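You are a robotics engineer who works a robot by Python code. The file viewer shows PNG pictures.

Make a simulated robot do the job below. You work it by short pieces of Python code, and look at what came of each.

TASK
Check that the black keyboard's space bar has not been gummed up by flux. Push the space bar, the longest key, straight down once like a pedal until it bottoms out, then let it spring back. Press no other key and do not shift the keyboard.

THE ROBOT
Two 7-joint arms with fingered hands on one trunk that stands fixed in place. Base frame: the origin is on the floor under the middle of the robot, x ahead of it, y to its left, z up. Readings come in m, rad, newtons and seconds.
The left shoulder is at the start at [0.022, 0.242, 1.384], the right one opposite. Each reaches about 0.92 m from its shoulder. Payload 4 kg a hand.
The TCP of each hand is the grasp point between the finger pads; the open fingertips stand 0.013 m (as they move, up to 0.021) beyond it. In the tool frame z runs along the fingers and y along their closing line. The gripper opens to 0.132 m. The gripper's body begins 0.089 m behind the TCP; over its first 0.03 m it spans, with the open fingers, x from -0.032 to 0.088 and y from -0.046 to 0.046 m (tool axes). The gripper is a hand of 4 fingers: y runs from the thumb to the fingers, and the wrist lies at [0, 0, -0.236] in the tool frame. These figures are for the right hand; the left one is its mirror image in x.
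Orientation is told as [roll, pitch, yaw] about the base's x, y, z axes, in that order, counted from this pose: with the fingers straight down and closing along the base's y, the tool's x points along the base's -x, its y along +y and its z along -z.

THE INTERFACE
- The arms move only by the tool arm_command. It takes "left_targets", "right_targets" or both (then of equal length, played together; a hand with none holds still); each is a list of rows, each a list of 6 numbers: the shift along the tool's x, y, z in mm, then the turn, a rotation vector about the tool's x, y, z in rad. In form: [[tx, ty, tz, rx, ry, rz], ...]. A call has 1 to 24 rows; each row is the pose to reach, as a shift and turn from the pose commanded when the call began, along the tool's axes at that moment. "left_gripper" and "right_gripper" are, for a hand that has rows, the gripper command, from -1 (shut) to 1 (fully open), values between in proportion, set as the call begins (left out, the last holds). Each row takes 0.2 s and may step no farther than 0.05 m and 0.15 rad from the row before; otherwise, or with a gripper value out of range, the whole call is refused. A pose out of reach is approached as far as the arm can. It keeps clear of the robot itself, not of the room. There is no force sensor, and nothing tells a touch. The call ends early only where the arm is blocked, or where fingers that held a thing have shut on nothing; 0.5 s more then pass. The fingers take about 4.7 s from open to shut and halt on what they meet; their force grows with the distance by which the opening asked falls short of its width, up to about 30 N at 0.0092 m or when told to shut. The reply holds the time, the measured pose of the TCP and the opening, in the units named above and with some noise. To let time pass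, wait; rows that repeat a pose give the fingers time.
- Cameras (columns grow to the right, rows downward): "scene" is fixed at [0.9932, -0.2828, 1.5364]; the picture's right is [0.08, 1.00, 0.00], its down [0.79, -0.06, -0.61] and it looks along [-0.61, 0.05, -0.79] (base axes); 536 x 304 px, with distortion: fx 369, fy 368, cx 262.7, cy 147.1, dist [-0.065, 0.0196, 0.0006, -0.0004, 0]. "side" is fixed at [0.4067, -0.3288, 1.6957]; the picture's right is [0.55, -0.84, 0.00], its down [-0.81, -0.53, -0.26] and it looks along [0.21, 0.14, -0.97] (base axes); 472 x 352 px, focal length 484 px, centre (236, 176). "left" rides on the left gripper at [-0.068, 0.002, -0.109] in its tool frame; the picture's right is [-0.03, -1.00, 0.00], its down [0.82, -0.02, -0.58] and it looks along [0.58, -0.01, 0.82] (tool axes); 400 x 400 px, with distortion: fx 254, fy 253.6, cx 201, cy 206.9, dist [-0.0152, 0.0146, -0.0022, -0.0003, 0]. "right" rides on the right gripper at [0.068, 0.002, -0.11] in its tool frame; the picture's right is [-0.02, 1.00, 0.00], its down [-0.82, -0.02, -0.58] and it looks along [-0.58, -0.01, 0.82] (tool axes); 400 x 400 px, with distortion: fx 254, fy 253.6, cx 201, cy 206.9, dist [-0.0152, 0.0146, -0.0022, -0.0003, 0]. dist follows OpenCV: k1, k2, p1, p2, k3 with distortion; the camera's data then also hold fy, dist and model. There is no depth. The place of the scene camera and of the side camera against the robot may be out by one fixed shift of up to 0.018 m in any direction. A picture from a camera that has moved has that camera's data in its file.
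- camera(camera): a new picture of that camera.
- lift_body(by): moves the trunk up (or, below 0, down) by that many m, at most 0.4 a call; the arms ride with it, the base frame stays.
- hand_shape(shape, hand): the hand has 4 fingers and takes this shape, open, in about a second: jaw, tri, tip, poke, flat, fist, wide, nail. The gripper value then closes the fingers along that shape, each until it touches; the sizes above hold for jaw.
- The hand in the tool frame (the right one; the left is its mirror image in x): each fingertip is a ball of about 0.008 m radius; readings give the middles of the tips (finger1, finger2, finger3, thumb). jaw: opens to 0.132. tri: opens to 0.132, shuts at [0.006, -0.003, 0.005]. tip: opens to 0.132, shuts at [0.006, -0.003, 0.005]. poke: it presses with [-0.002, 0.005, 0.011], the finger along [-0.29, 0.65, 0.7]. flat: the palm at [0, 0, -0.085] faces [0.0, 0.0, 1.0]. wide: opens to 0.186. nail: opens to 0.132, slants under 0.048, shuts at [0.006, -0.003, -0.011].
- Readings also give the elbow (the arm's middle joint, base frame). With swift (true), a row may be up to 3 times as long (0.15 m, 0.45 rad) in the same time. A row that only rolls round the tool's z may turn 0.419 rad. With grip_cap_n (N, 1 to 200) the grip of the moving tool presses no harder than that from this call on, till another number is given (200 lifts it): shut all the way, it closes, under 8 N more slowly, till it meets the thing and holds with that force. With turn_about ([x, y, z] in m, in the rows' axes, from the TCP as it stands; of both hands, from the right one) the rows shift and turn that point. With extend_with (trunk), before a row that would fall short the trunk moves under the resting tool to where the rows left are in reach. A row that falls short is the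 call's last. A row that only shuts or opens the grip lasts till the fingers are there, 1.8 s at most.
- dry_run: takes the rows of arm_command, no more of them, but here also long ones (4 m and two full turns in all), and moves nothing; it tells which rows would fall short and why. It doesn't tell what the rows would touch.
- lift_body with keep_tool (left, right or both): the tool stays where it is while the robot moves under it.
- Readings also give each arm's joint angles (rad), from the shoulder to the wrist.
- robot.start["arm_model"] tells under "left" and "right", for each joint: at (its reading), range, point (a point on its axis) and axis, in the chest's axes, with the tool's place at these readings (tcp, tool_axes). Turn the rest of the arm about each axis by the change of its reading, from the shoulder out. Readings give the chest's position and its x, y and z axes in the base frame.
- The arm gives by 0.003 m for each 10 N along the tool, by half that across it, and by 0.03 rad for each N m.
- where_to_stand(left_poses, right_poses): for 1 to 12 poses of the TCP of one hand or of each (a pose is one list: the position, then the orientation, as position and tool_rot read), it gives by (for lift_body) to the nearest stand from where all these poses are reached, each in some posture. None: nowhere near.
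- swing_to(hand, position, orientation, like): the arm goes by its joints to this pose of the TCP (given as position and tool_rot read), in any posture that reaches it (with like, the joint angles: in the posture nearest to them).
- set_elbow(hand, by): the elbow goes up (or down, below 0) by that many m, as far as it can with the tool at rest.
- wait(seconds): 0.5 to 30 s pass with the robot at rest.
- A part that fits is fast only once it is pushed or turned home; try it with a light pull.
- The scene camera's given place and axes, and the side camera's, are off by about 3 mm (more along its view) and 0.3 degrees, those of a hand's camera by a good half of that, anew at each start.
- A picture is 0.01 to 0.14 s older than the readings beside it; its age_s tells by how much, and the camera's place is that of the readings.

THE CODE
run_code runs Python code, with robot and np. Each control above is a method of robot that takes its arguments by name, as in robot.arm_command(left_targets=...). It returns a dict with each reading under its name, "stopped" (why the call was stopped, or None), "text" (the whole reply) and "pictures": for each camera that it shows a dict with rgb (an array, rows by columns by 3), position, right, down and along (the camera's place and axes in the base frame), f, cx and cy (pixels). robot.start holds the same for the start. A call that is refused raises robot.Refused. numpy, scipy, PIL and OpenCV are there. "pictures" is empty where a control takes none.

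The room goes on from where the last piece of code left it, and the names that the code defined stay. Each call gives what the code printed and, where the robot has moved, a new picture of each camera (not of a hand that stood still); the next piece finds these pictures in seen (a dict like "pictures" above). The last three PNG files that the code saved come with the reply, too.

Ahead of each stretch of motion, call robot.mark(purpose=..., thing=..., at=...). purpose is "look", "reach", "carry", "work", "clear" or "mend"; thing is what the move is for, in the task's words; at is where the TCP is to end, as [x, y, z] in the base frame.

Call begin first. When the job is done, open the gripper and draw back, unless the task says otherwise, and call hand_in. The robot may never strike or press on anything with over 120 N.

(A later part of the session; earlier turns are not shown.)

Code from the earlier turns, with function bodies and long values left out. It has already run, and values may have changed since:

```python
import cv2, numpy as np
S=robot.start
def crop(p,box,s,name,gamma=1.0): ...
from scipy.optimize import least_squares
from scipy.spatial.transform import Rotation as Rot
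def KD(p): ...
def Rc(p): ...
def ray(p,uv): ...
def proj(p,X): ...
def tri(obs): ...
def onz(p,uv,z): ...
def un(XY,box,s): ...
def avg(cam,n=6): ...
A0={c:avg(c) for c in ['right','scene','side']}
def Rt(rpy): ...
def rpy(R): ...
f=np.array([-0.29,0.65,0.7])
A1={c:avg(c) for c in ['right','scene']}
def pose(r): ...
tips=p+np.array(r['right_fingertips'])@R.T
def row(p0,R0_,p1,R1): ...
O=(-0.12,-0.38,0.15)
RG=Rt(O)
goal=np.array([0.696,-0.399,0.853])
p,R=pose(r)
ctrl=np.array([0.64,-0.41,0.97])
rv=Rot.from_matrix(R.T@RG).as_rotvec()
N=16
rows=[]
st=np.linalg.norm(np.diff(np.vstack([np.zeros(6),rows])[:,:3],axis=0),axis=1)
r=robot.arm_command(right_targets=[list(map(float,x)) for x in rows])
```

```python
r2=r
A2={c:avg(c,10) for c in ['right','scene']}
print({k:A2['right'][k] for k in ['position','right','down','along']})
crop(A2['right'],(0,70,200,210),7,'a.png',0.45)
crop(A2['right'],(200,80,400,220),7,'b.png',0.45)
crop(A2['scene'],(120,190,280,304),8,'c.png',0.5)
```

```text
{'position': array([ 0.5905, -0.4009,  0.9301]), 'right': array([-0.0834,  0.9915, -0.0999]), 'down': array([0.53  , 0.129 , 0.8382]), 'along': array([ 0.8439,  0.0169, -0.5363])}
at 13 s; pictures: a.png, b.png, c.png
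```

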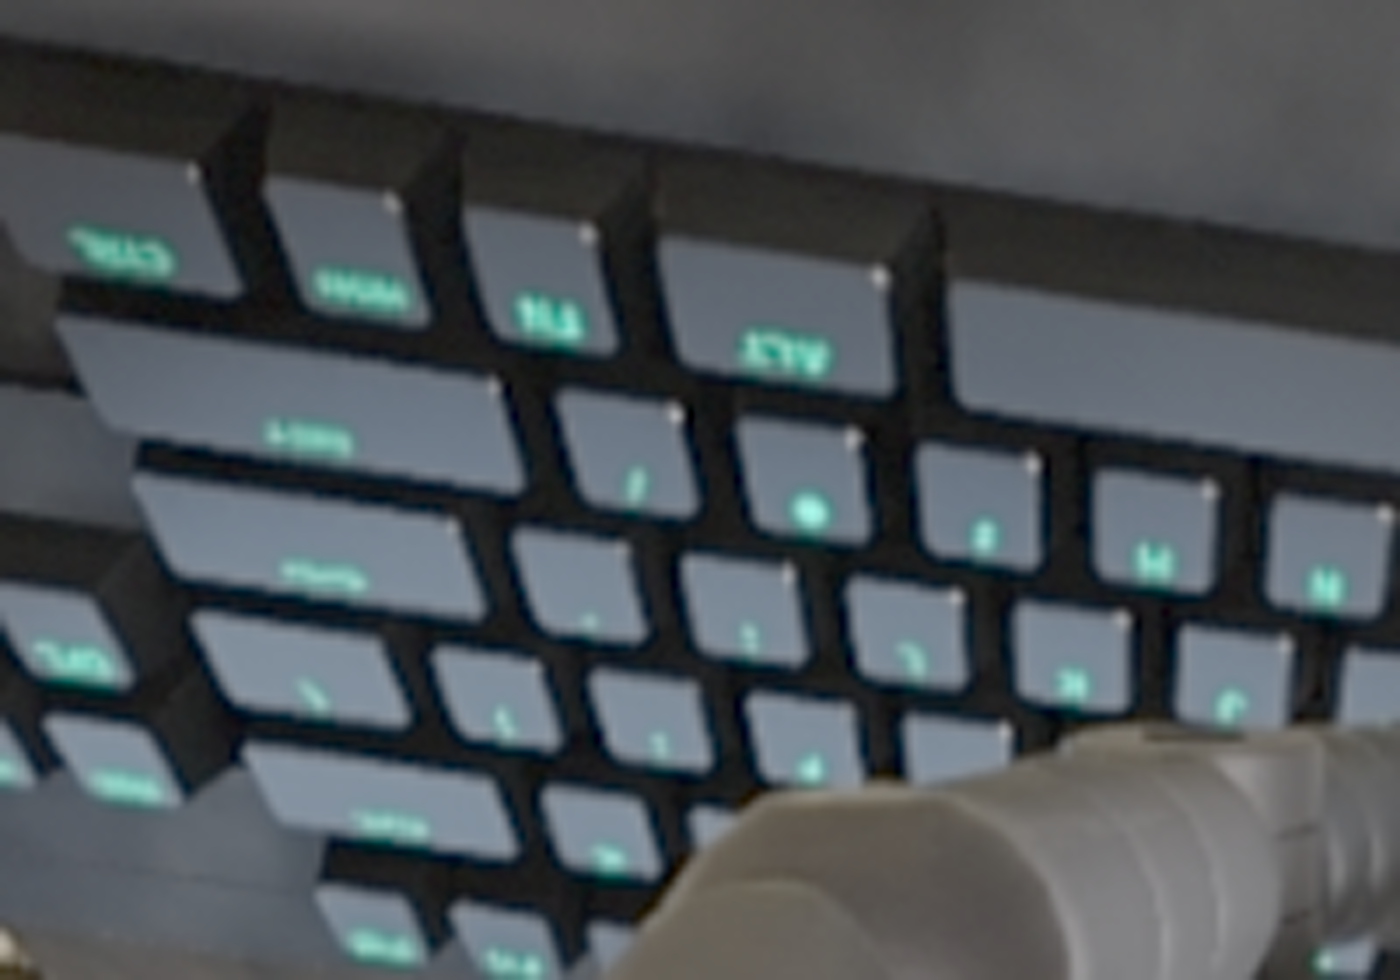

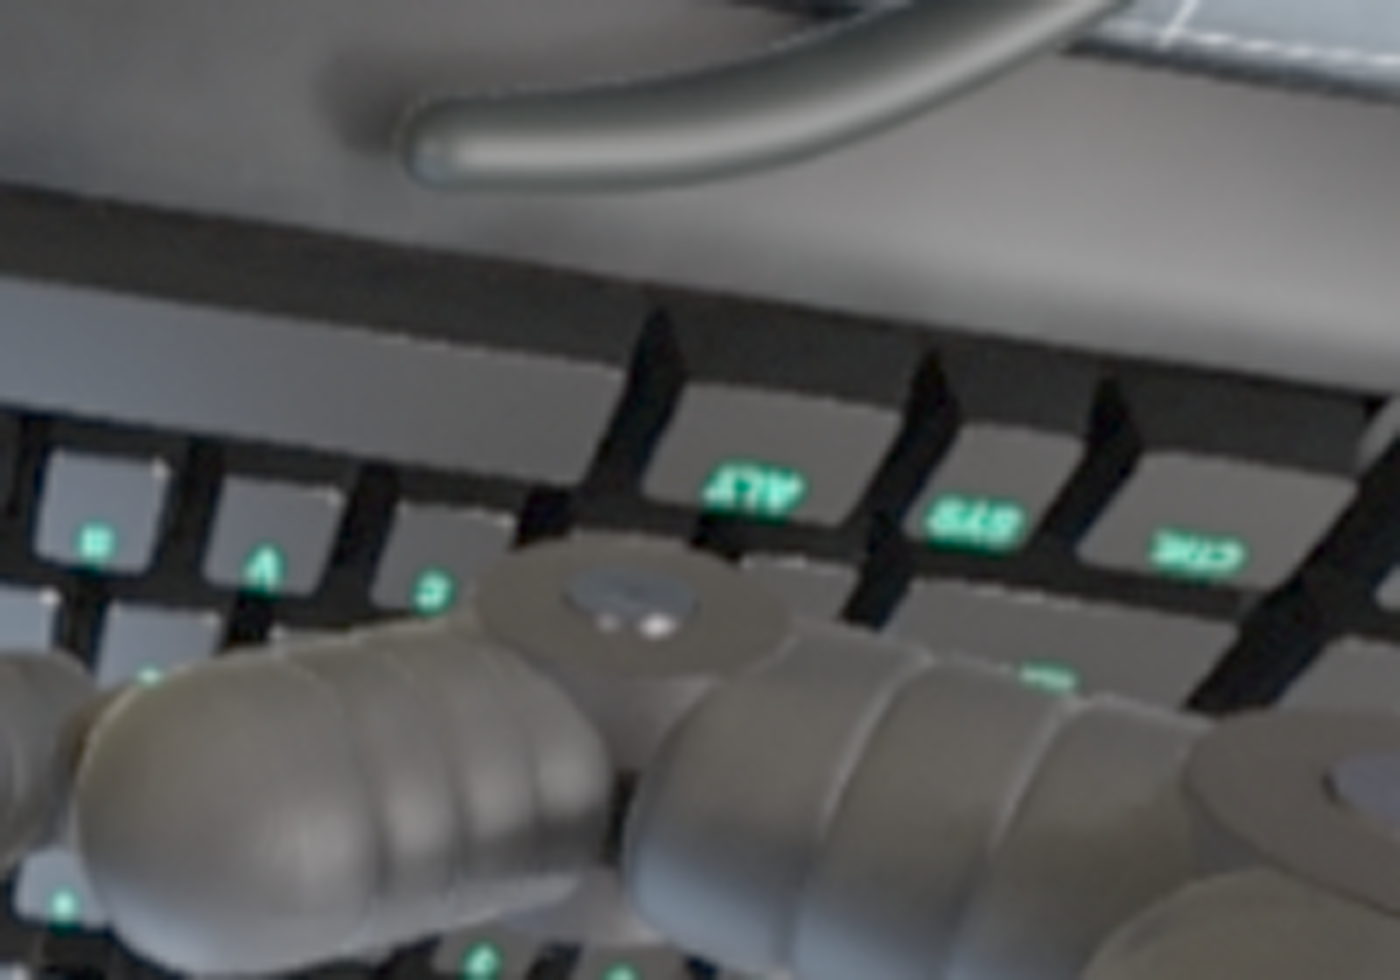

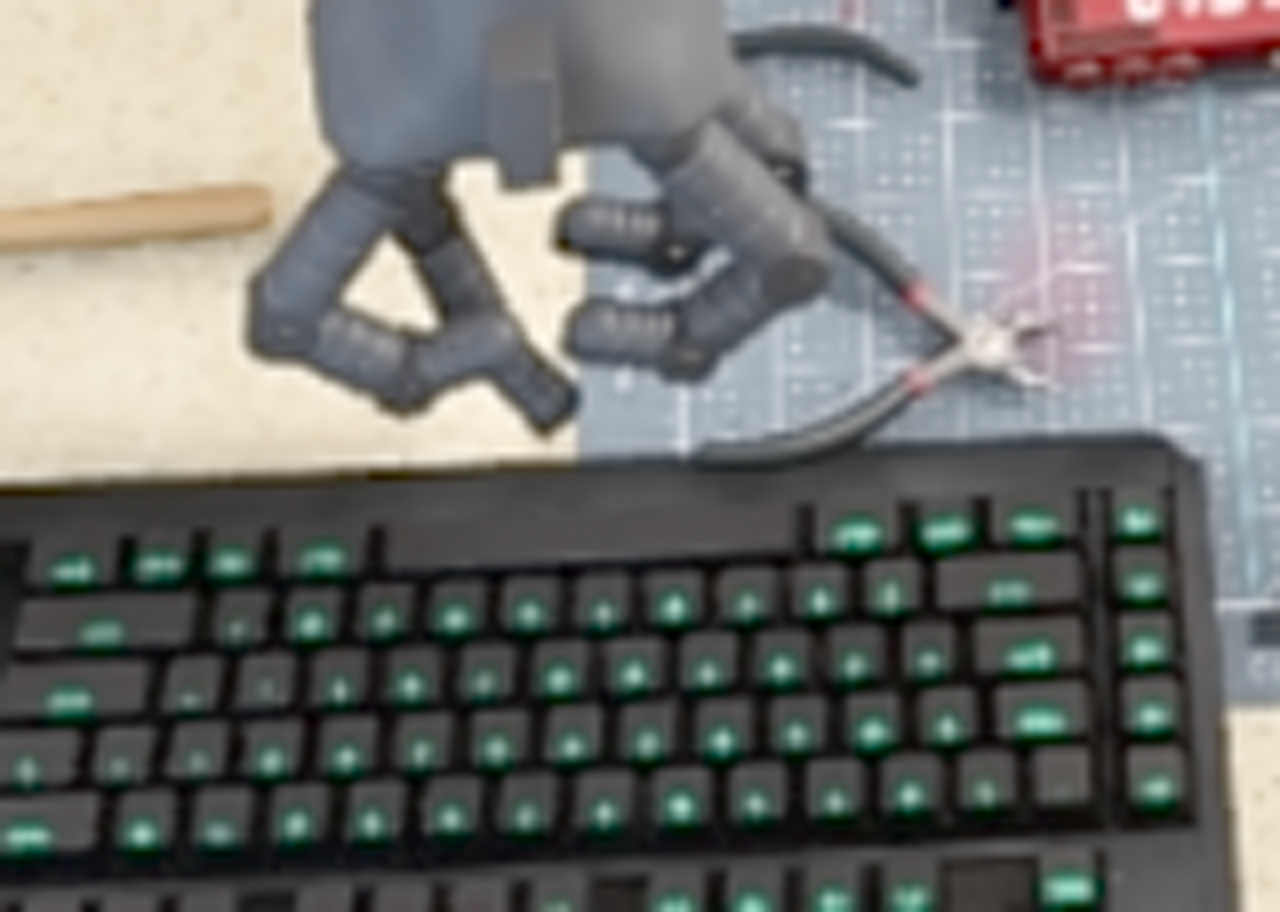

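```python
def cen(p,uv,rad):
    im=p['rgb'].astype(float); g=np.clip(im[...,1]-im[...,0]-12,0,None)
    uv=np.array(uv,float); Y,X=np.mgrid[:g.shape[0],:g.shape[1]]
    for i in range(4):
        w=g*(((X-uv[0])**2+(Y-uv[1])**2)<rad**2)
        if w.sum()<=0: return None
        uv=np.array([(w*X).sum(),(w*Y).sum()])/w.sum()
    return uv
a=lambda xy:un(xy,(0,70),7); b=lambda xy:un(xy,(200,80),7)
# scene(a.png first crop), right0, side, right2
G={'lalt':((833,184),(875,245),(301,446),b((753,487))),
'sys':((890,181),(936,244),(250,414),b((973,520))),
'lctrl':((944,178),(1001,244),(200,381),b((1197,552))),
'ralt':((500,199),(496,247),(610,645),a((785,353))),
'fn':((444,202),(432,247),(663,679),a((550,320))),
'menu':((399,203),(384,247),(706,708),a((362,290))),
'rctrl':((345,206),(322,248),(759,740),a((122,254))),
'rshift':((363,244),(354,288),(760,682),a((310,438))),
'enter':((343,287),(343,326),(797,648),a((325,577))),
'bksp':((317,372),(343,405),(858,570),a((392,826))),
'dot':((494,239),(496,287),(636,605),a((810,511))),
'comma':((540,237),(546,287),(595,578),a((987,538))),
'M':((584,235),(596,287),(552,552),a((1155,562))),
'N':((630,233),(645,287),(511,525),a((1326,586))),
'B':((677,232),(695,287),(470,499),b((96,542))),
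'V':((721,229),(744,286),(428,473),b((262,568))),
'C':((767,227),(794,286),(386,447),b((433,592))),
'del':((245,332),(252,364),(906,660),a((75,660))),
'ins':((232,377),(255,403),(934,619),a((127,786)))}
cams=[A0['scene'],A0['right'],A0['side'],A2['right']]
obs=[];names=list(G);X0=[]
for i,k in enumerate(names):
    s_,r_,d_,h_=G[k]
    raw=[un(s_,(60,220),5),un(r_,(125,235),6),un(d_,(255,80),5),h_]
    uv=[cen(c,u,rad) for c,u,rad in zip(cams,raw,[4.5,3.7,4.8,10])]
    for j,u in enumerate(uv):
        if u is not None: obs.append((j,i,u))
    X,e=tri([(cams[1],raw[1]),(cams[3],raw[3])]);X0.append(X)
    print(k,X.round(4),e,[None if u is None else round(float(np.linalg.norm(u-v)),1) for u,v in zip(uv,raw)])
X0=np.array(X0)
p2,R2=pose(r2); p0,R0s=pose(S)
TIP=np.array([0.0004,0.0004,0.0056])
def adj(c,dt,dr):
    q=dict(c);M=Rot.from_rotvec(dr).as_matrix()
    q['position']=np.array(c['position'])+dt
    for k in ['right','down','along']: q[k]=M@np.array(c[k])
    return q
def build(x):
    return [adj(cams[0],x[0:3],x[3:6]),adj(cams[1],R0s@x[12:15]+x[18:21],R0s@x[15:18]+x[21:24]),adj(cams[2],x[6:9],x[9:12]),adj(cams[3],R2@x[12:15]+x[24:27],R2@x[15:18]+x[27:30])]
sig=np.array([.01]*3+[.004]*3+[.01]*3+[.004]*3+[.0015]*3+[.0025]*3+[.0004]*3+[.001]*3+[.0004]*3+[.001]*3)
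def res(x,usetip=True):
    C=build(x);X=x[30:].reshape(-1,3)
    pr=[proj(c,X) for c in C]
    e=[(pr[j][i]-u)/0.3 for j,i,u in obs]
    e.append(x[:30]/sig)
    if usetip:
        e.append((proj(C[0],p2+R2@TIP)[0]-un((545,401),(120,190),8))/0.8)
    return np.concatenate(e)
corn=[a((948,280)),a((962,405)),b((625,368)),b((582,486))]
for ut in (False,True):
    sol=least_squares(res,np.r_[np.zeros(30),X0.ravel()],args=(ut,),loss='soft_l1',x_scale=0.001)
    x=sol.x;C=build(x);X=x[30:].reshape(-1,3)
    print(sol.cost,x[:30].reshape(-1,3).round(4).tolist())
    cov=np.linalg.inv(sol.jac.T@sol.jac);print('sd',np.sqrt(np.diag(cov))[30:33])
    for k,v in zip(names,X):
        if k in('lalt','ralt','lctrl','rctrl','M','B','C','enter'):print(k,v.round(4))
    print('tips in scene',((proj(C[0],p2+np.array(r2['right_fingertips'])@R2.T)-[120,190]+.5)*8).round())
    zt=(X[0,2]+X[3,2])/2
    for dz in (0,-0.002): print([onz(C[3],c,zt+dz).round(4) for c in corn])
```

```text
lalt [ 0.7185 -0.3257  0.7875] [array([-0.2, -0.2]), array([0.4, 0.5])] [0.6, 0.3, 0.0, 0.5]
sys [ 0.7175 -0.3033  0.7888] [array([-0. , -0.1]), array([0. , 0.1])] [0.2, 0.5, 0.2, 0.2]
lctrl [ 0.7175 -0.2795  0.7893] [array([-0.1, -0.1]), array([0.1, 0.2])] [0.2, 0.4, 0.2, 0.4]
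ralt [ 0.7103 -0.466   0.7931] [array([-0.1,  0.2]), array([ 0.3, -0.5])] [0.4, 0.2, 0.1, 0.3]
fn [ 0.7107 -0.4894  0.7923] [array([-0.1,  0.2]), array([ 0.3, -0.6])] [0.2, 0.3, 0.3, 0.2]
menu [ 0.7094 -0.5069  0.7931] [array([-0.1,  0.2]), array([ 0.3, -0.7])] [0.1, 0.4, 0.3, 0.1]
rctrl [ 0.7087 -0.5295  0.7936] [array([-0.1,  0.2]), array([ 0.2, -0.6])] [0.2, 0.2, 0.3, 0.3]
rshift [ 0.7276 -0.5187  0.7964] [array([-0., -0.]), array([ 0., -0.])] [0.3, 0.3, 0.1, 0.2]
enter [ 0.7459 -0.5239  0.7994] [array([-0., -0.]), array([0., 0.])] [0.2, 0.1, 0.2, 0.4]
bksp [ 0.7796 -0.5255  0.8101] [array([-0. , -0.2]), array([-0. ,  0.4])] [0.2, 0.5, 0.1, 0.9]
dot [ 0.7277 -0.4661  0.797 ] [array([-0.,  0.]), array([ 0.1, -0.2])] [0.2, 0.2, 0.3, 0.1]
comma [ 0.7284 -0.4476  0.7968] [array([-0.,  0.]), array([ 0.1, -0.1])] [0.2, 0.0, 0.2, 0.5]
M [ 0.7265 -0.4293  0.7987] [array([-0. ,  0.1]), array([ 0.1, -0.2])] [0.2, 0.1, 0.4, 0.1]
N [ 0.7261 -0.4114  0.7993] [array([-0.,  0.]), array([ 0.1, -0.2])] [0.2, 0.1, 0.2, 0.0]
B [ 0.7249 -0.3934  0.8008] [array([-0.1,  0.1]), array([ 0.4, -0.3])] [0.3, 0.2, 0.2, 0.1]
V [ 0.7288 -0.3751  0.7977] [array([-0.3,  0.1]), array([ 0.9, -0.2])] [0.1, 0.2, 0.4, 0.4]
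C [ 0.7329 -0.3556  0.7944] [array([-0.3, -0.1]), array([0.7, 0.3])] [0.2, 0.1, 0.6, 0.1]
del [ 0.7632 -0.5596  0.803 ] [array([ 0. , -0.1]), array([-0. ,  0.2])] [0.3, 0.2, 0.1, 0.2]
ins [ 0.7801 -0.5596  0.8087] [array([-0., -0.]), array([0., 0.])] [0.4, 0.1, 0.4, 0.3]
8.250751410760085 [[0.01, 0.0053, -0.0047], [0.0021, -0.0012, 0.0013], [0.0116, -0.0095, -0.003], [-0.0013, -0.0011, -0.0001], [0.0001, 0.0, -0.0002], [0.0013, 0.0006, 0.0016], [-0.0, -0.0001, -0.0], [-0.0002, 0.0001, -0.0001], [-0.0, 0.0001, 0.0], [0.0001, -0.0001, -0.0001]]
sd [0.0016208  0.00161569 0.00184032]
lalt [ 0.7139 -0.3285  0.7923]
lctrl [ 0.7149 -0.2826  0.7923]
ralt [ 0.7111 -0.4668  0.7923]
rctrl [ 0.71   -0.5313  0.7924]
enter [ 0.7467 -0.5254  0.7982]
M [ 0.7302 -0.4306  0.7953]
B [ 0.7313 -0.3937  0.795 ]
C [ 0.7319 -0.3567  0.7951]
tips in scene [[582. 237.]
 [589. 335.]
 [491. 346.]
 [551. 407.]]
[array([ 0.7001, -0.4493,  0.7923]), array([ 0.7149, -0.4499,  0.7923]), array([ 0.7015, -0.3468,  0.7923]), array([ 0.7168, -0.3455,  0.7923])]
[array([ 0.7017, -0.45  ,  0.7903]), array([ 0.7167, -0.4507,  0.7903]), array([ 0.7031, -0.346 ,  0.7903]), array([ 0.7186, -0.3447,  0.7903])]
8.571505921899664 [[0.0108, 0.0061, -0.0048], [0.0019, -0.0011, 0.0013], [0.012, -0.009, -0.0029], [-0.0012, -0.0011, -0.0002], [-0.0003, 0.0005, 0.0002], [0.0011, 0.0003, 0.0016], [-0.0, -0.0001, -0.0], [-0.0003, 0.0001, -0.0001], [0.0, 0.0001, -0.0], [0.0001, -0.0001, -0.0001]]
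sd [0.0013021  0.00125975 0.0017474 ]
lalt [ 0.7145 -0.3279  0.7919]
lctrl [ 0.7155 -0.282   0.7919]
ralt [ 0.7117 -0.4662  0.7919]
rctrl [ 0.7105 -0.5307  0.7919]
enter [ 0.7473 -0.5249  0.7978]
M [ 0.7308 -0.43    0.7948]
B [ 0.7319 -0.3931  0.7946]
C [ 0.7325 -0.3561  0.7947]
tips in scene [[579. 235.]
 [586. 332.]
 [488. 344.]
 [548. 404.]]
[array([ 0.7006, -0.4487,  0.7919]), array([ 0.7155, -0.4494,  0.7919]), array([ 0.7021, -0.3461,  0.7919]), array([ 0.7174, -0.3448,  0.7919])]
[array([ 0.7022, -0.4494,  0.7899]), array([ 0.7173, -0.4501,  0.7899]), array([ 0.7037, -0.3454,  0.7899]), array([ 0.7192, -0.344 ,  0.7899])]
at 13 s; pictures: none, as the robot has not moved
```

```python
ball=np.array([0.708,-0.3972,0.8075])
goal=ball-RG@TIP
robot.mark(purpose="reach",thing="space bar",at=goal.tolist())
cmd=np.array([0.696,-0.399,0.853])
d=goal-cmd
rows=[]
for sxy,sz in [(0.3,0.15),(0.7,0.45),(0.95,0.75),(1,0.93),(1,1)]:
    rows.append([*map(float,1000*RG.T@(d*[sxy,sxy,sz])),0,0,0])
r=robot.arm_command(right_targets=rows); cmd=goal.copy(); r3=r
print(r['text']); p,R=pose(r); print('ball',p+R@TIP)
A3={c:avg(c,10) for c in ['right','scene']}
crop(A3['right'],(90,130,330,240),6,'a.png',0.45)
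crop(A3['scene'],(140,215,240,290),12,'c.png',0.5)
c3=adj(A3['right'],R@x[12:15],R@x[15:18])
SB=np.array([onz(C[3],c,z) for c,z in zip(corn,[0.790,0.7925,0.790,0.7925])])
print(SB.round(4),SB.mean(0))
print(((proj(c3,SB)-[90,130]+.5)*6).round(), ((proj(c3,p+R@TIP)-[90,130]+.5)*6).round())
print(((proj(C[0],SB)-[140,215]+.5)*12).round(), ((proj(C[0],p+R@TIP)-[140,215]+.5)*12).round())
```

```text
t: 14.8
left_position: [0.4691, -0.0504, 0.9028]
left_tool_rot: [0.0, 0.001, 0.0]
left_width: 0.1319
left_shape: jaw
left_fingertips: [[-0.0185, 0.0736, 0.0059], [0.0177, 0.0741, 0.0049], [0.0179, -0.0732, 0.0043], [-0.0175, -0.0743, 0.0053]]
left_joint angles: [1.623, 0.162, -1.494, 1.621, -1.616, 1.642, -0.115]
left_elbow: [0.3981, 0.2687, 1.1169]
right_position: [0.7048, -0.398, 0.8132]
right_tool_rot: [-0.119, -0.379, 0.152]
right_width: 0.0
right_shape: poke
right_fingertips: [[0.0173, 0.0113, -0.033], [-0.0178, 0.0111, -0.033], [-0.0179, -0.0115, -0.0329], [0.0004, 0.0004, 0.0056]]
right_joint angles: [-1.159, 2.515, 0.599, 1.216, -1.248, 0.634, 1.913]
right_elbow: [0.336, -0.4376, 1.2017]
right joints allow a turn about the tool's z of: [1.047, -4.887]
trunk travel left (down, up): [-0.362, 0.394]
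chest position: [0.0284, -0.0005, 1.1343]
chest axes: [[0.9948, 0.0, -0.1022], [0.0, 1.0, 0.0002], [0.1022, -0.0002, 0.9948]]
ball [ 0.70652415 -0.39800667  0.80784208]
[[ 0.7021 -0.4494  0.79  ]
 [ 0.7149 -0.4491  0.7925]
 [ 0.7036 -0.3454  0.79  ]
 [ 0.7168 -0.3451  0.7925]] [ 0.70935307 -0.39726043  0.79125   ]
[[ 136.  100.]
 [ 159.  215.]
 [1262.  259.]
 [1213.  365.]] [[675. 359.]]
[[348. 484.]
 [341. 549.]
 [946. 453.]
 [947. 520.]] [[627. 450.]]
at 15 s; pictures: scene, right, side, a.png, c.png
```

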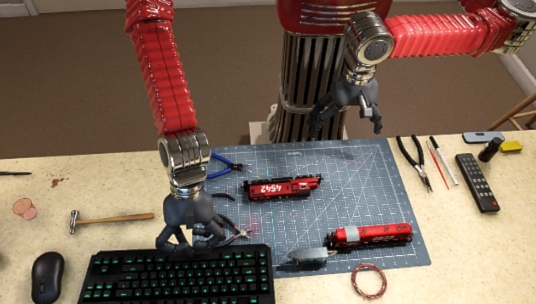

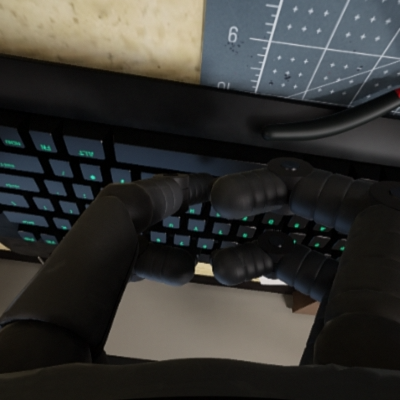

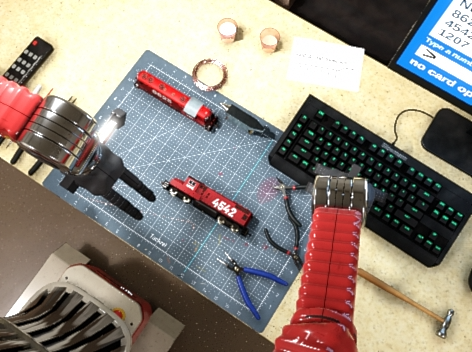

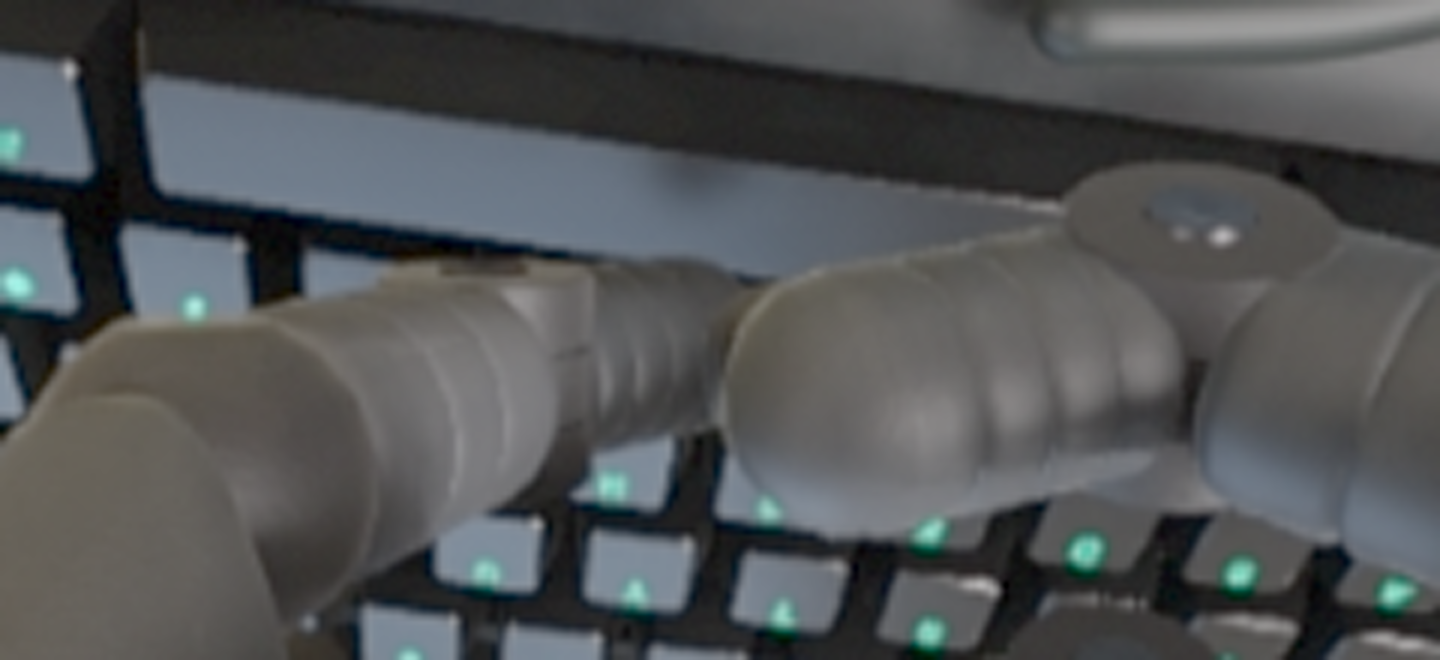

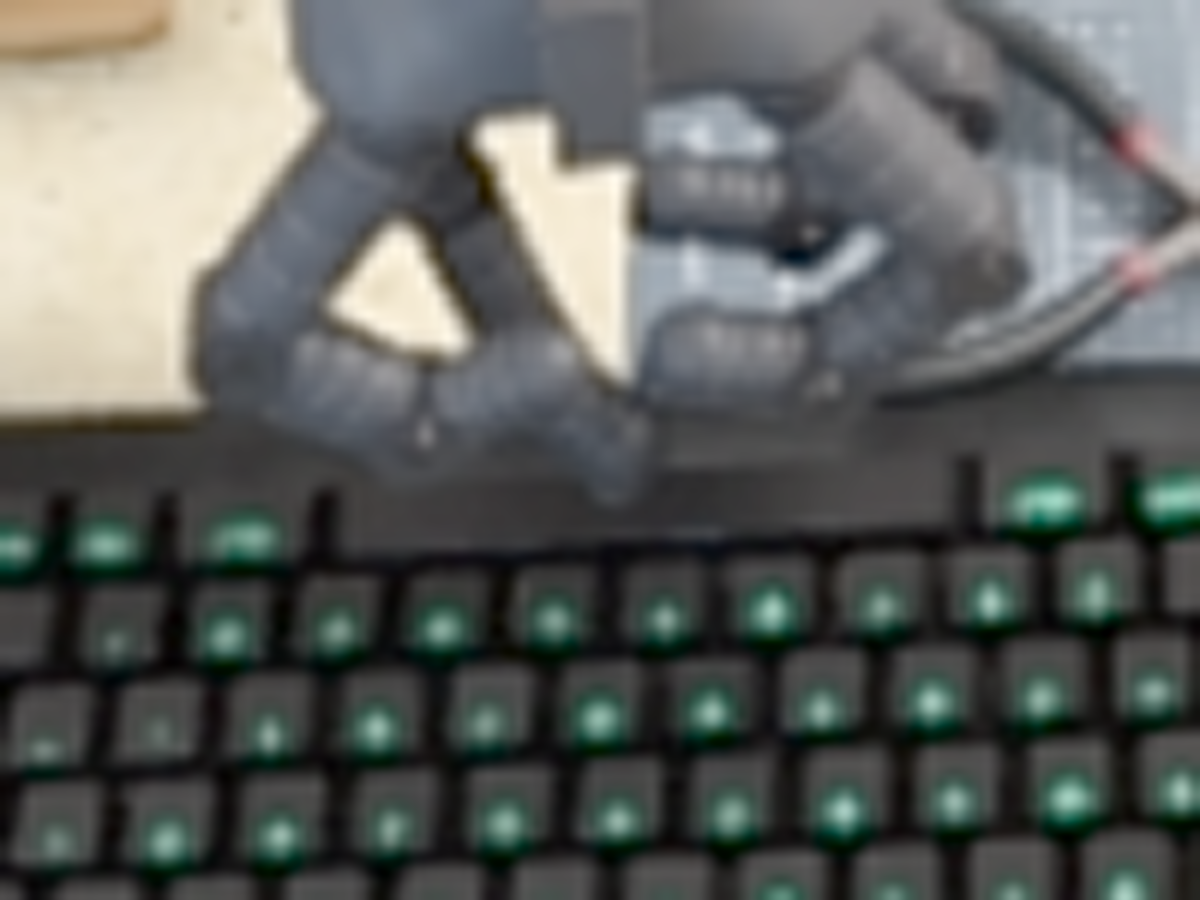

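```python
q=robot.camera(camera='right');print(q['text'])
print({k:A3['right'][k] for k in ['position','right','down','along']})
p3,R3=pose(r3)
print('cam in tool',R0s.T@(A0['right']['position']-p0),R2.T@(A2['right']['position']-p2),R3.T@(A3['right']['position']-p3))
print([ (Rc(A['right'])@RR).round(4) for A,RR in [(A0,R0s),(A2,R2),(A3,R3)]])
pr=proj(c3,X)
for k,u in zip(names,pr):
    c=cen(A3['right'],u+[0,-3],11 if k in ('ralt','fn','menu','rctrl','rshift','enter','bksp') else 6)
    print(k,u.round(1),None if c is None else (c-u).round(1))
crop(A3['right'],(0,100,400,280),4,'a.png',0.45)
```

```text
taken
{'position': array([ 0.5994, -0.3996,  0.8871]), 'right': array([-0.0817,  0.9916, -0.1005]), 'down': array([0.5321, 0.1286, 0.8369]), 'along': array([ 0.8428,  0.0148, -0.5381])}
cam in tool [ 0.06940853  0.00047813 -0.10883022] [ 0.06782553  0.00147421 -0.11172405] [ 0.06967399  0.00153821 -0.10824093]
[array([[-2.490e-02,  9.997e-01,  5.000e-04],
       [-8.156e-01, -2.000e-02, -5.782e-01],
       [-5.780e-01, -1.480e-02,  8.159e-01]]), array([[-2.580e-02,  9.997e-01, -8.000e-04],
       [-8.156e-01, -2.160e-02, -5.784e-01],
       [-5.781e-01, -1.430e-02,  8.159e-01]]), array([[-2.730e-02,  9.997e-01,  4.000e-04],
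       [-8.164e-01, -2.210e-02, -5.772e-01],
       [-5.770e-01, -1.610e-02,  8.167e-01]])]
lalt [321.9 191. ] None
sys [359.  196.4] None
lctrl [397.  201.7] None
ralt [ 85.5 156.9] [ 0.6 -4. ]
fn [ 44.5 151.3] [ 0.8 -4.1]
menu [ 11.8 146.4] [ 0.8 -4.2]
rctrl [-29.9 140.2] None
rshift [  6.5 168.6] [ 0.8 -3.9]
enter [ 11.9 188.6] [ 0.1 -3.9]
bksp [ 27.5 224.5] [ 0.7 -3. ]
dot [ 91.8 180.6] [ 0.5 -3.9]
comma [121.5 184.8] [ 0.4 -4.6]
M [150.3 189.1] None
N [179.6 193.2] None
B [208.5 197.2] None
V [237.1 201.5] None
C [265.8 205.4] None
del [-27.4 200.5] None
ins [-16.6 218.7] None
at 15 s; pictures: a.png
```

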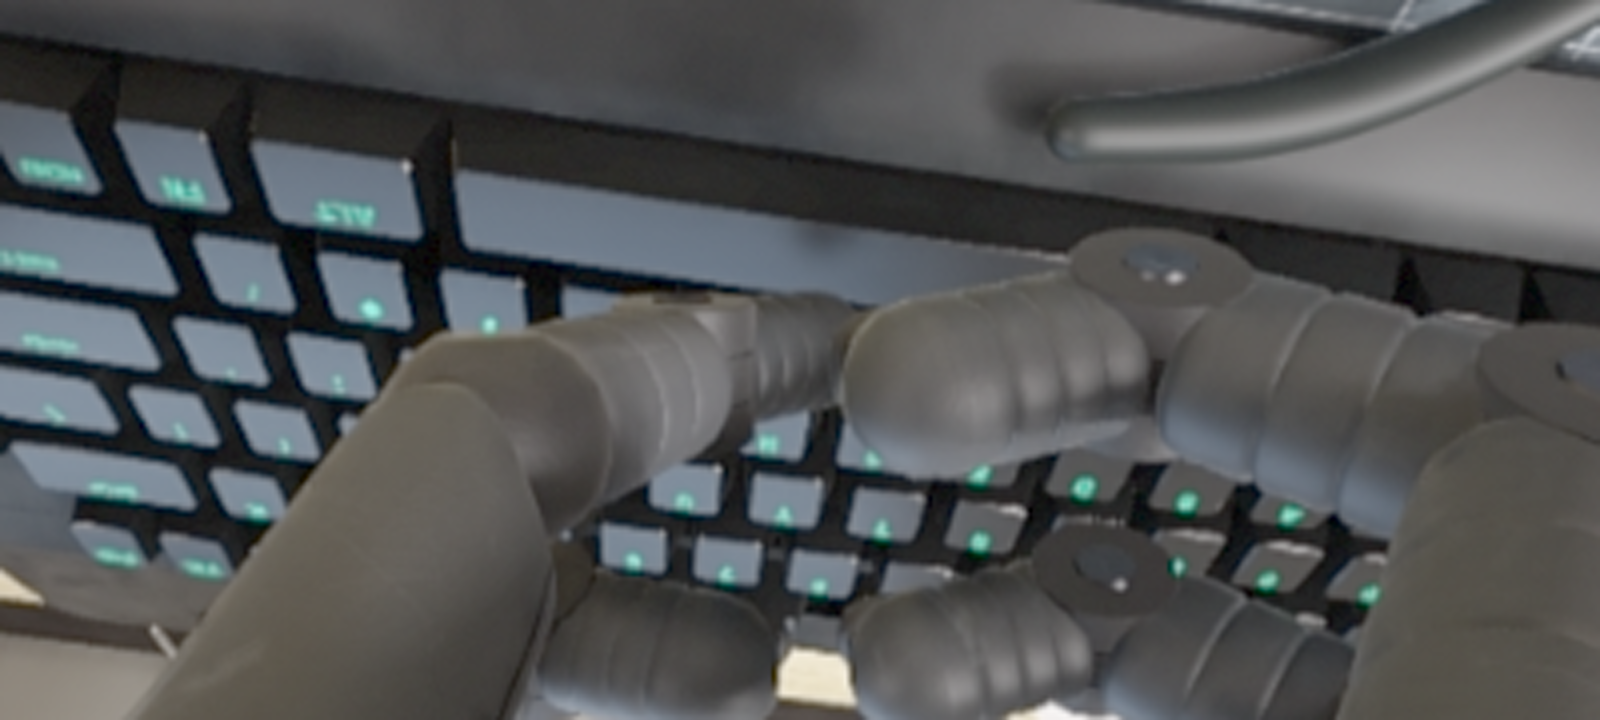

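```python
Mc=Rot.from_matrix([ (Rc(A['right'])@RR) for A,RR in [(A0,R0s),(A2,R2),(A3,R3)]]).mean().as_matrix()
tc=np.array([0.0685,0.0015,-0.1098])
def hcam(pic,p,R,dt=np.zeros(3),dr=np.zeros(3),ep=np.zeros(3),er=np.zeros(3)):
    q=dict(pic);R=Rot.from_rotvec(er).as_matrix()@R
    q['position']=p+ep+R@(tc+dt)
    M=R@Rot.from_rotvec(dr).as_matrix()@Mc.T
    q['right'],q['down'],q['along']=M.T
    return q
obs2=list(obs)
for i,(k,u) in enumerate(zip(names,pr)):
    c=cen(A3['right'],u+[0,-3],11 if k in ('ralt','fn','menu','rctrl','rshift','enter','bksp') else 6)
    if c is not None and k!='rshift': obs2.append((4,i,c))
def build2(x):
    m=(x[12:15],x[15:18])
    return [adj(cams[0],x[0:3],x[3:6]),hcam(cams[1],p0,R0s,*m,x[18:21],x[21:24]),adj(cams[2],x[6:9],x[9:12]),hcam(cams[3],p2,R2,*m,x[24:27],x[27:30]),hcam(A3['right'],p3,R3,*m,x[30:33],x[33:36])]
sig2=np.r_[sig,sig[-6:]]
def res2(x):
    C=build2(x);X=x[36:].reshape(-1,3)
    pr=[proj(c,X) for c in C]
    e=[(pr[j][i]-u)/0.3 for j,i,u in obs2]
    e.append(x[:36]/sig2)
    e.append((proj(C[0],p2+R2@TIP)[0]-un((545,401),(120,190),8))/0.8)
    e.append((proj(C[4],p3+x[30:33]+R3@TIP)[0]-un((675,348),(90,130),6))/[3,1.5])
    return np.concatenate(e)
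sol=least_squares(res2,np.r_[np.zeros(36),X.ravel()],loss='soft_l1',x_scale=0.001)
y=sol.x;C2=build2(y);X2=y[36:].reshape(-1,3)
print(sol.cost,y[:36].reshape(-1,3).round(4).tolist())
for k,v in zip(names,X2):
    if k in('lalt','ralt','lctrl','rctrl','M','B','C','enter'):print(k,v.round(4))
zt=(X2[0,2]+X2[3,2])/2
SB=np.array([onz(C2[3],c,zt+z) for c,z in zip(corn,[-0.0017,0.0005,-0.0017,0.0005])])
print(SB.round(4),SB.mean(0),'ball',p3+y[30:33]+R3@TIP)
print(((proj(C2[4],SB)-[90,130]+.5)*6).round(), ((proj(C2[4],p3+R3@TIP)-[90,130]+.5)*6).round())
print(tri([(C2[3],corn[0]),(C2[4],un((143,75),(90,130),6))]),tri([(C2[3],corn[1]),(C2[4],un((160,192),(90,130),6))]))
print('plier handle end',tri([(C2[3],b((435,145))),(C2[4],un((1072,128),(0,100),4))]))
```

```text
15.438842106945476 [[0.0106, 0.0058, -0.0066], [0.0011, -0.0012, -0.0], [0.0118, -0.0093, -0.0045], [-0.001, -0.001, -0.0014], [-0.0001, 0.0005, 0.0006], [0.0021, 0.0039, 0.0031], [-0.0001, -0.0001, -0.0001], [-0.0006, 0.0005, -0.0001], [0.0001, 0.0004, 0.001], [-0.0, -0.0002, 0.0001], [-0.0001, -0.0001, -0.0003], [0.0003, 0.0001, -0.0001]]
lalt [ 0.7143 -0.3284  0.79  ]
lctrl [ 0.7154 -0.2826  0.79  ]
ralt [ 0.7113 -0.4667  0.7902]
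rctrl [ 0.71   -0.5313  0.7902]
enter [ 0.7466 -0.5256  0.796 ]
M [ 0.7304 -0.4306  0.793 ]
B [ 0.7316 -0.3936  0.7927]
C [ 0.7323 -0.3566  0.7928]
[[ 0.7016 -0.4498  0.7884]
 [ 0.7146 -0.4497  0.7906]
 [ 0.7032 -0.346   0.7884]
 [ 0.7166 -0.3456  0.7906]] [ 0.70902804 -0.39778409  0.78948751] ball [ 0.70645511 -0.39809655  0.8075355 ]
[[ 138.   74.]
 [ 161.  190.]
 [1256.  234.]
 [1208.  340.]] [[677. 349.]]
(array([ 0.70251723, -0.44999858,  0.78743463]), [array([0.3, 0.2]), array([-0.4, -0.2])]) (array([ 0.71349285, -0.44923155,  0.79184845]), [array([0., 0.]), array([-0., -0.])])
plier handle end (array([ 0.6878199 , -0.36830244,  0.78036899]), [array([ 0.5, -0.2]), array([-0.6,  0.2])])
at 15 s; pictures: none, as the robot has not moved
```

```python
d=np.array([0.0012,0,-0.0158])
robot.mark(purpose="work",thing="space bar",at=(cmd+d).tolist())
rows=[]
for dx,dz in [(0.8,-3),(1.2,-7),(1.2,-10),(1.2,-12.5),(1.2,-14.5),(1.2,-15.8)]:
    rows.append([*map(float,RG.T@np.array([dx,0,dz])),0,0,0])
r=robot.arm_command(right_targets=rows); cmd=cmd+d; r4=r
print(r['stopped'],r['right_position'],r['right_tool_rot'],r['right_fingertips'],'cmd',cmd)
p4,R4=pose(r); print('ball',p4+R4@np.array(r['right_fingertips'][3]))
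A4={c:avg(c,6) for c in ['right','scene']}
crop(A4['right'],(40,130,280,240),6,'a.png',0.45)
crop(A4['scene'],(140,215,240,290),12,'c.png',0.5)
c4=hcam(A4['right'],p4,R4,y[12:15],y[15:18])
print(((proj(c4,SB)-[40,130]+.5)*6).round(),((proj(c4,X2[3])-[40,130]+.5)*6).round())
```

```text
None [0.7047, -0.3993, 0.7993] [-0.118, -0.383, 0.15] [[0.0173, 0.0113, -0.033], [-0.0178, 0.0111, -0.033], [-0.0179, -0.0115, -0.0329], [0.0003, 0.0007, 0.0051]] cmd [ 0.70746984 -0.39718512  0.79705596]
ball [ 0.70631254 -0.39896048  0.79441385]
[[ 406.  187.]
 [ 433.  301.]
 [1586.  351.]
 [1534.  454.]] [[241. 250.]]
at 16 s; pictures: scene, right, side, a.png, c.png
```

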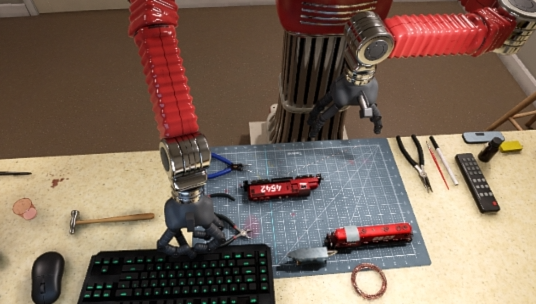

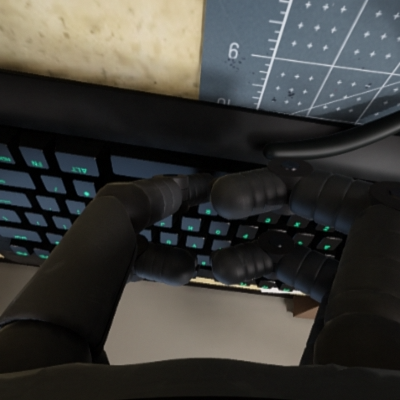

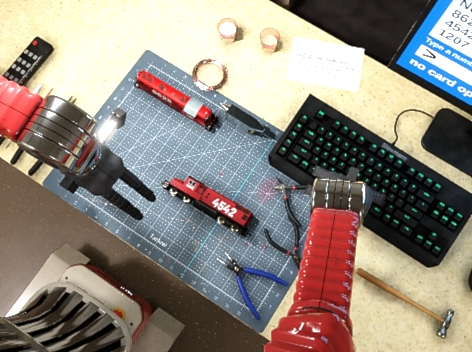

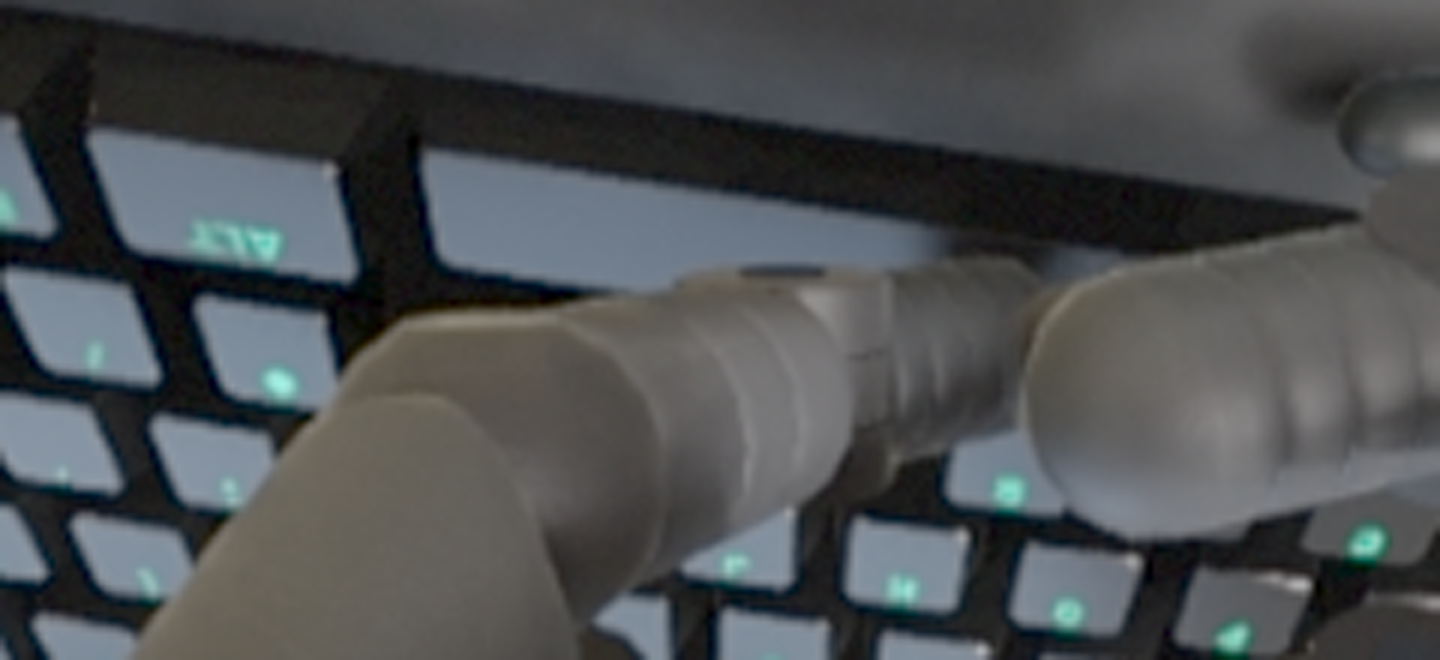

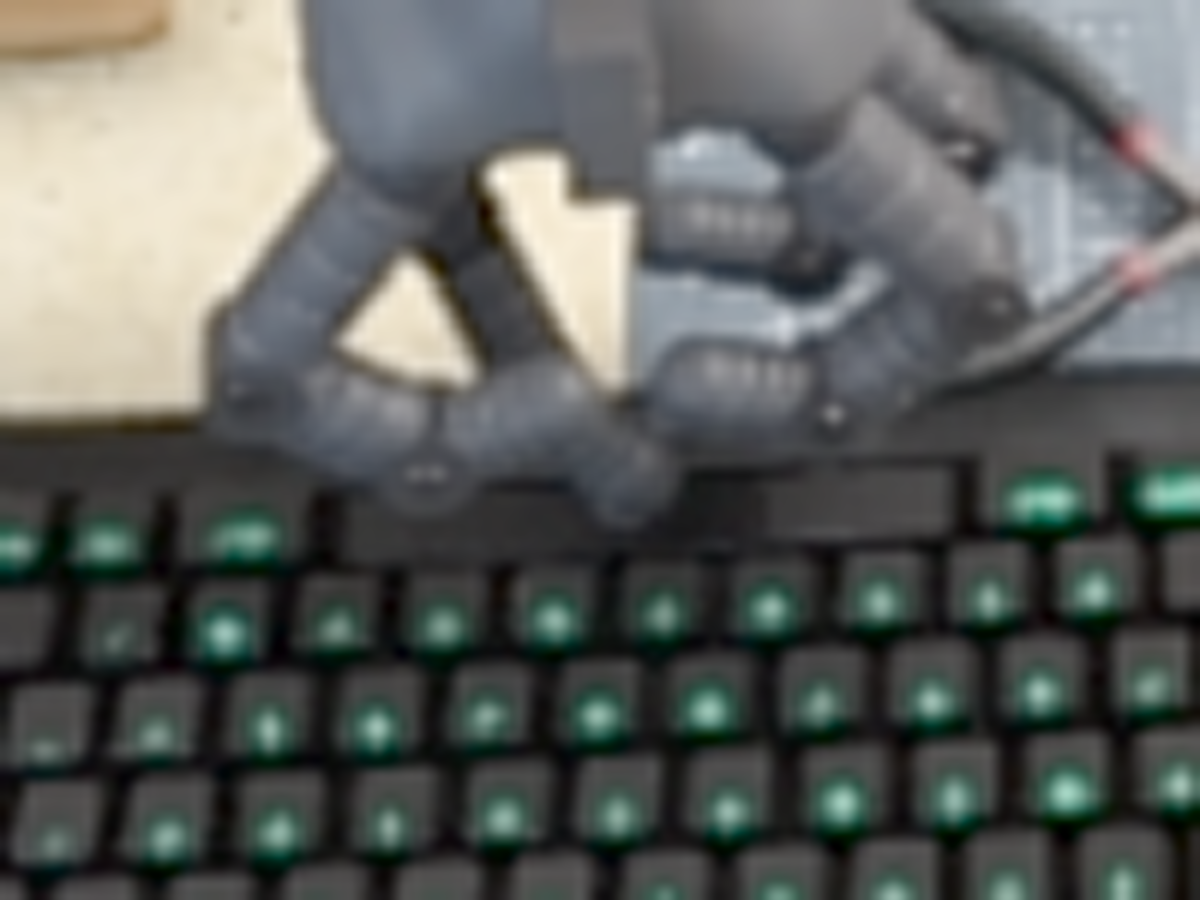

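```python
for k,v in zip(names,X2):
    u=proj(C2[0],v)[0]
    c0=cen(A0['scene'],u,4.5);c1=cen(A3['scene'],u,4.5);c2=cen(A4['scene'],u,4.5)
    print(k,(c1-c0).round(2),(c2-c0).round(2))
ob=[]
for k,v in zip(names,X2):
    u=proj(c4,v)[0]
    if not(12<u[0]<390): continue
    c=cen(A4['right'],u,12 if k in ('ralt','fn','menu','rctrl','rshift','enter','bksp') else 6)
    if c is not None: ob.append((v,c));print(k,(c-u).round(1))
def rs(z):
    c=adj(c4,z[:3],z[3:]);return np.r_[np.concatenate([(proj(c,v)[0]-u)/.3 for v,u in ob]),z[:3]/.001,z[3:]/.002]
z=least_squares(rs,np.zeros(6),x_scale=.001,loss='soft_l1').x;c4b=adj(c4,z[:3],z[3:]);print(z.round(4))
for s,u in zip(SB[:2],[(421,150),(443,264)]):
    u=un(u,(40,130),6)
    for ax in ([0,0,-1],[0.15,0,-0.989]):
        so=least_squares(lambda t:proj(c4b,s+t[0]*np.array(ax))[0]-u,[0.],x_scale=.001);print('travel',so.x,so.fun)
crop(A4['right'],(60,130,160,190),12,'a.png',0.4)
crop(A3['right'],(60,115,160,175),12,'b.png',0.4)
```

```text
lalt [ 0.02 -0.02] [-0.18 -0.08]
sys [-0.02 -0.01] [-0.08 -0.35]
lctrl [-0.02 -0.01] [ 0.07 -0.28]
ralt [0.02 0.  ] [ 0.1  -0.09]
fn [-0.03  0.06] [0.02 0.06]
menu [ 0.05 -0.05] [ 0.12 -0.07]
rctrl [0.04 0.03] [0.07 0.06]
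rshift [0.   0.01] [ 0.07 -0.02]
enter [0.05 0.  ] [-0.01 -0.16]
bksp [ 0.05 -0.02] [ 0.23 -0.39]
dot [-0.03 -0.02] [-0.19 -0.22]
comma [ 0.04 -0.1 ] [ 0.04 -0.26]
M [-0.12  0.08] [-0.05 -0.02]
N [ 0.   -0.03] [-0.   -0.02]
B [-0.03 -0.06] [-0.16 -0.45]
V [-0.01 -0.01] [-0.1 -0.2]
C [-0.02 -0.05] [-0.13 -0.52]
del [-0.    0.01] [ 0.07 -0.35]
ins [0.01 0.  ] [ 0.09 -0.29]
ralt [ 0.1 -1.8]
fn [-0.5 -2.1]
bksp [-1.4 -0.7]
dot [-0.7 -1.3]
B [-0.5 -0.1]
C [-0.3  0.5]
[ 0.0005 -0.0002  0.0002 -0.0047  0.0017  0.0062]
travel [0.00359719] [-0.61959592 -0.25590976]
travel [0.00409612] [-0.10409307 -0.05584165]
travel [0.00357678] [-0.13602084 -0.05158291]
travel [0.00398871] [0.27267152 0.13084495]
at 16 s; pictures: a.png, b.png
```

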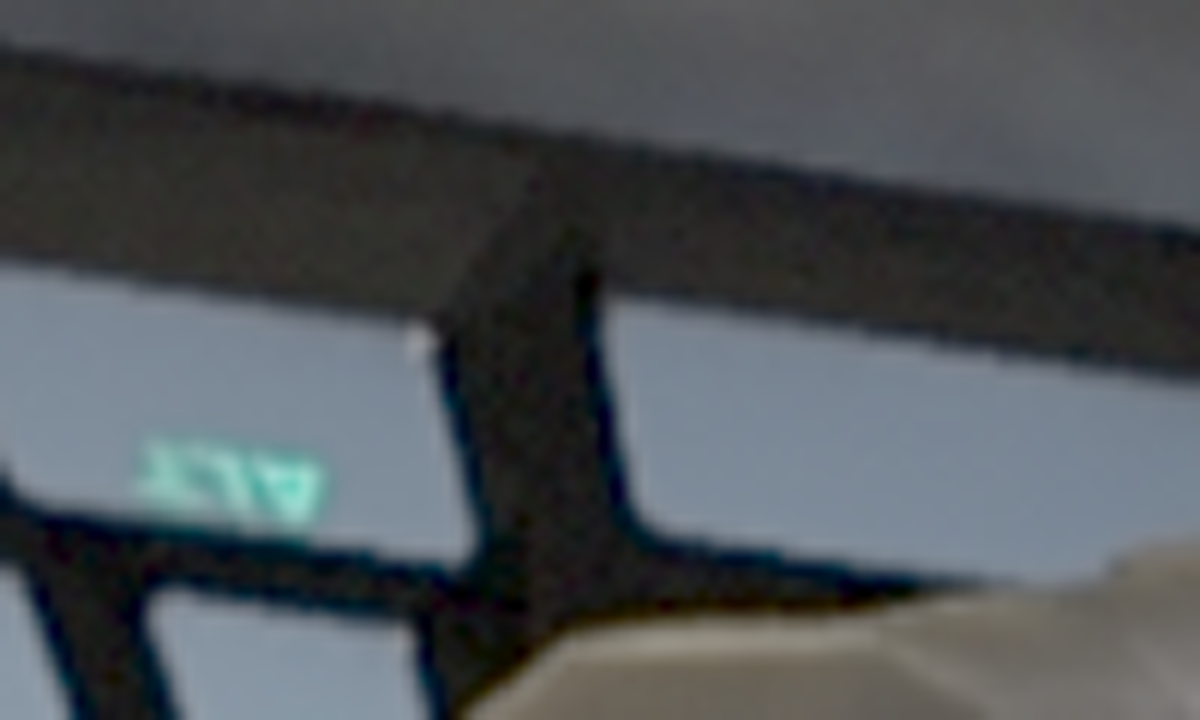

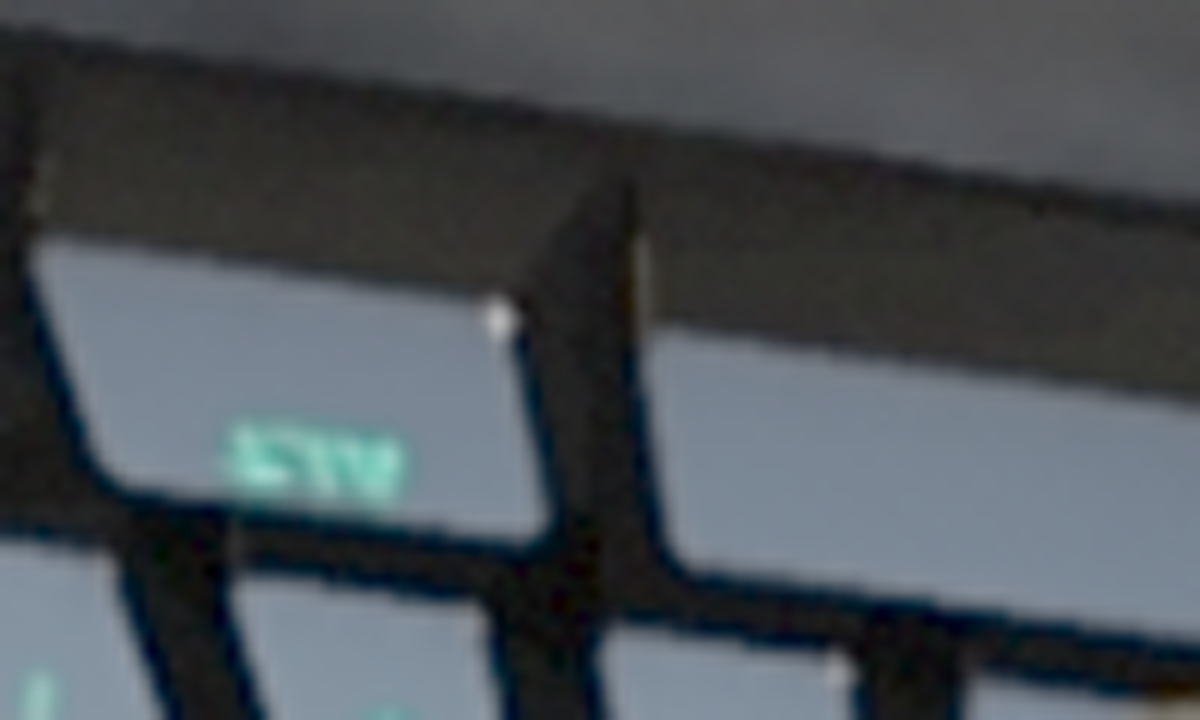

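```python
from scipy.ndimage import map_coordinates, gaussian_filter1d
ey=(X2[2]-X2[6]);ey/=np.linalg.norm(ey)
ex=np.array([1,0,0.153]);ex-=ey*(ex@ey);ex/=np.linalg.norm(ex);ez=np.cross(ex,ey)
def edge(c,base,ys,sign,lo=-0.007,hi=0.003):
    g=c['rgb'][...,2].astype(float);t=np.arange(lo,hi,0.00005)
    prof=np.mean([map_coordinates(g,proj(c,base+yy*ey+t[:,None]*ez)[:,::-1].T,order=1) for yy in ys],0)
    dd=sign*gaussian_filter1d(prof,6,order=1);return t[np.argmax(dd)]*1000
def step(c):
    f1=edge(c,SB[0],np.linspace(.004,.025,40),1);f0=edge(c,SB[0],np.linspace(-.025,-.010,40),1)
    r1=edge(c,SB[1],np.linspace(.002,.008,20),-1,-.006,.0025 );r0=edge(c,SB[1],np.r_[np.linspace(-.0265,-.023,10),np.linspace(-.011,-.008,10)],-1,-.003,.0025)
    return np.round([f1,f0,f1-f0,r1,r0,r1-r0],2)
for c in (C2[3],C2[4],c4b): print(step(c))
```

```text
[ 0.05  0.05  0.   -0.    0.05 -0.05]
[ 0.15  0.2  -0.05 -0.    0.05 -0.05]
[-4.05 -0.15 -3.9  -4.1  -0.1  -4.  ]
at 16 s; pictures: none, as the robot has not moved
```

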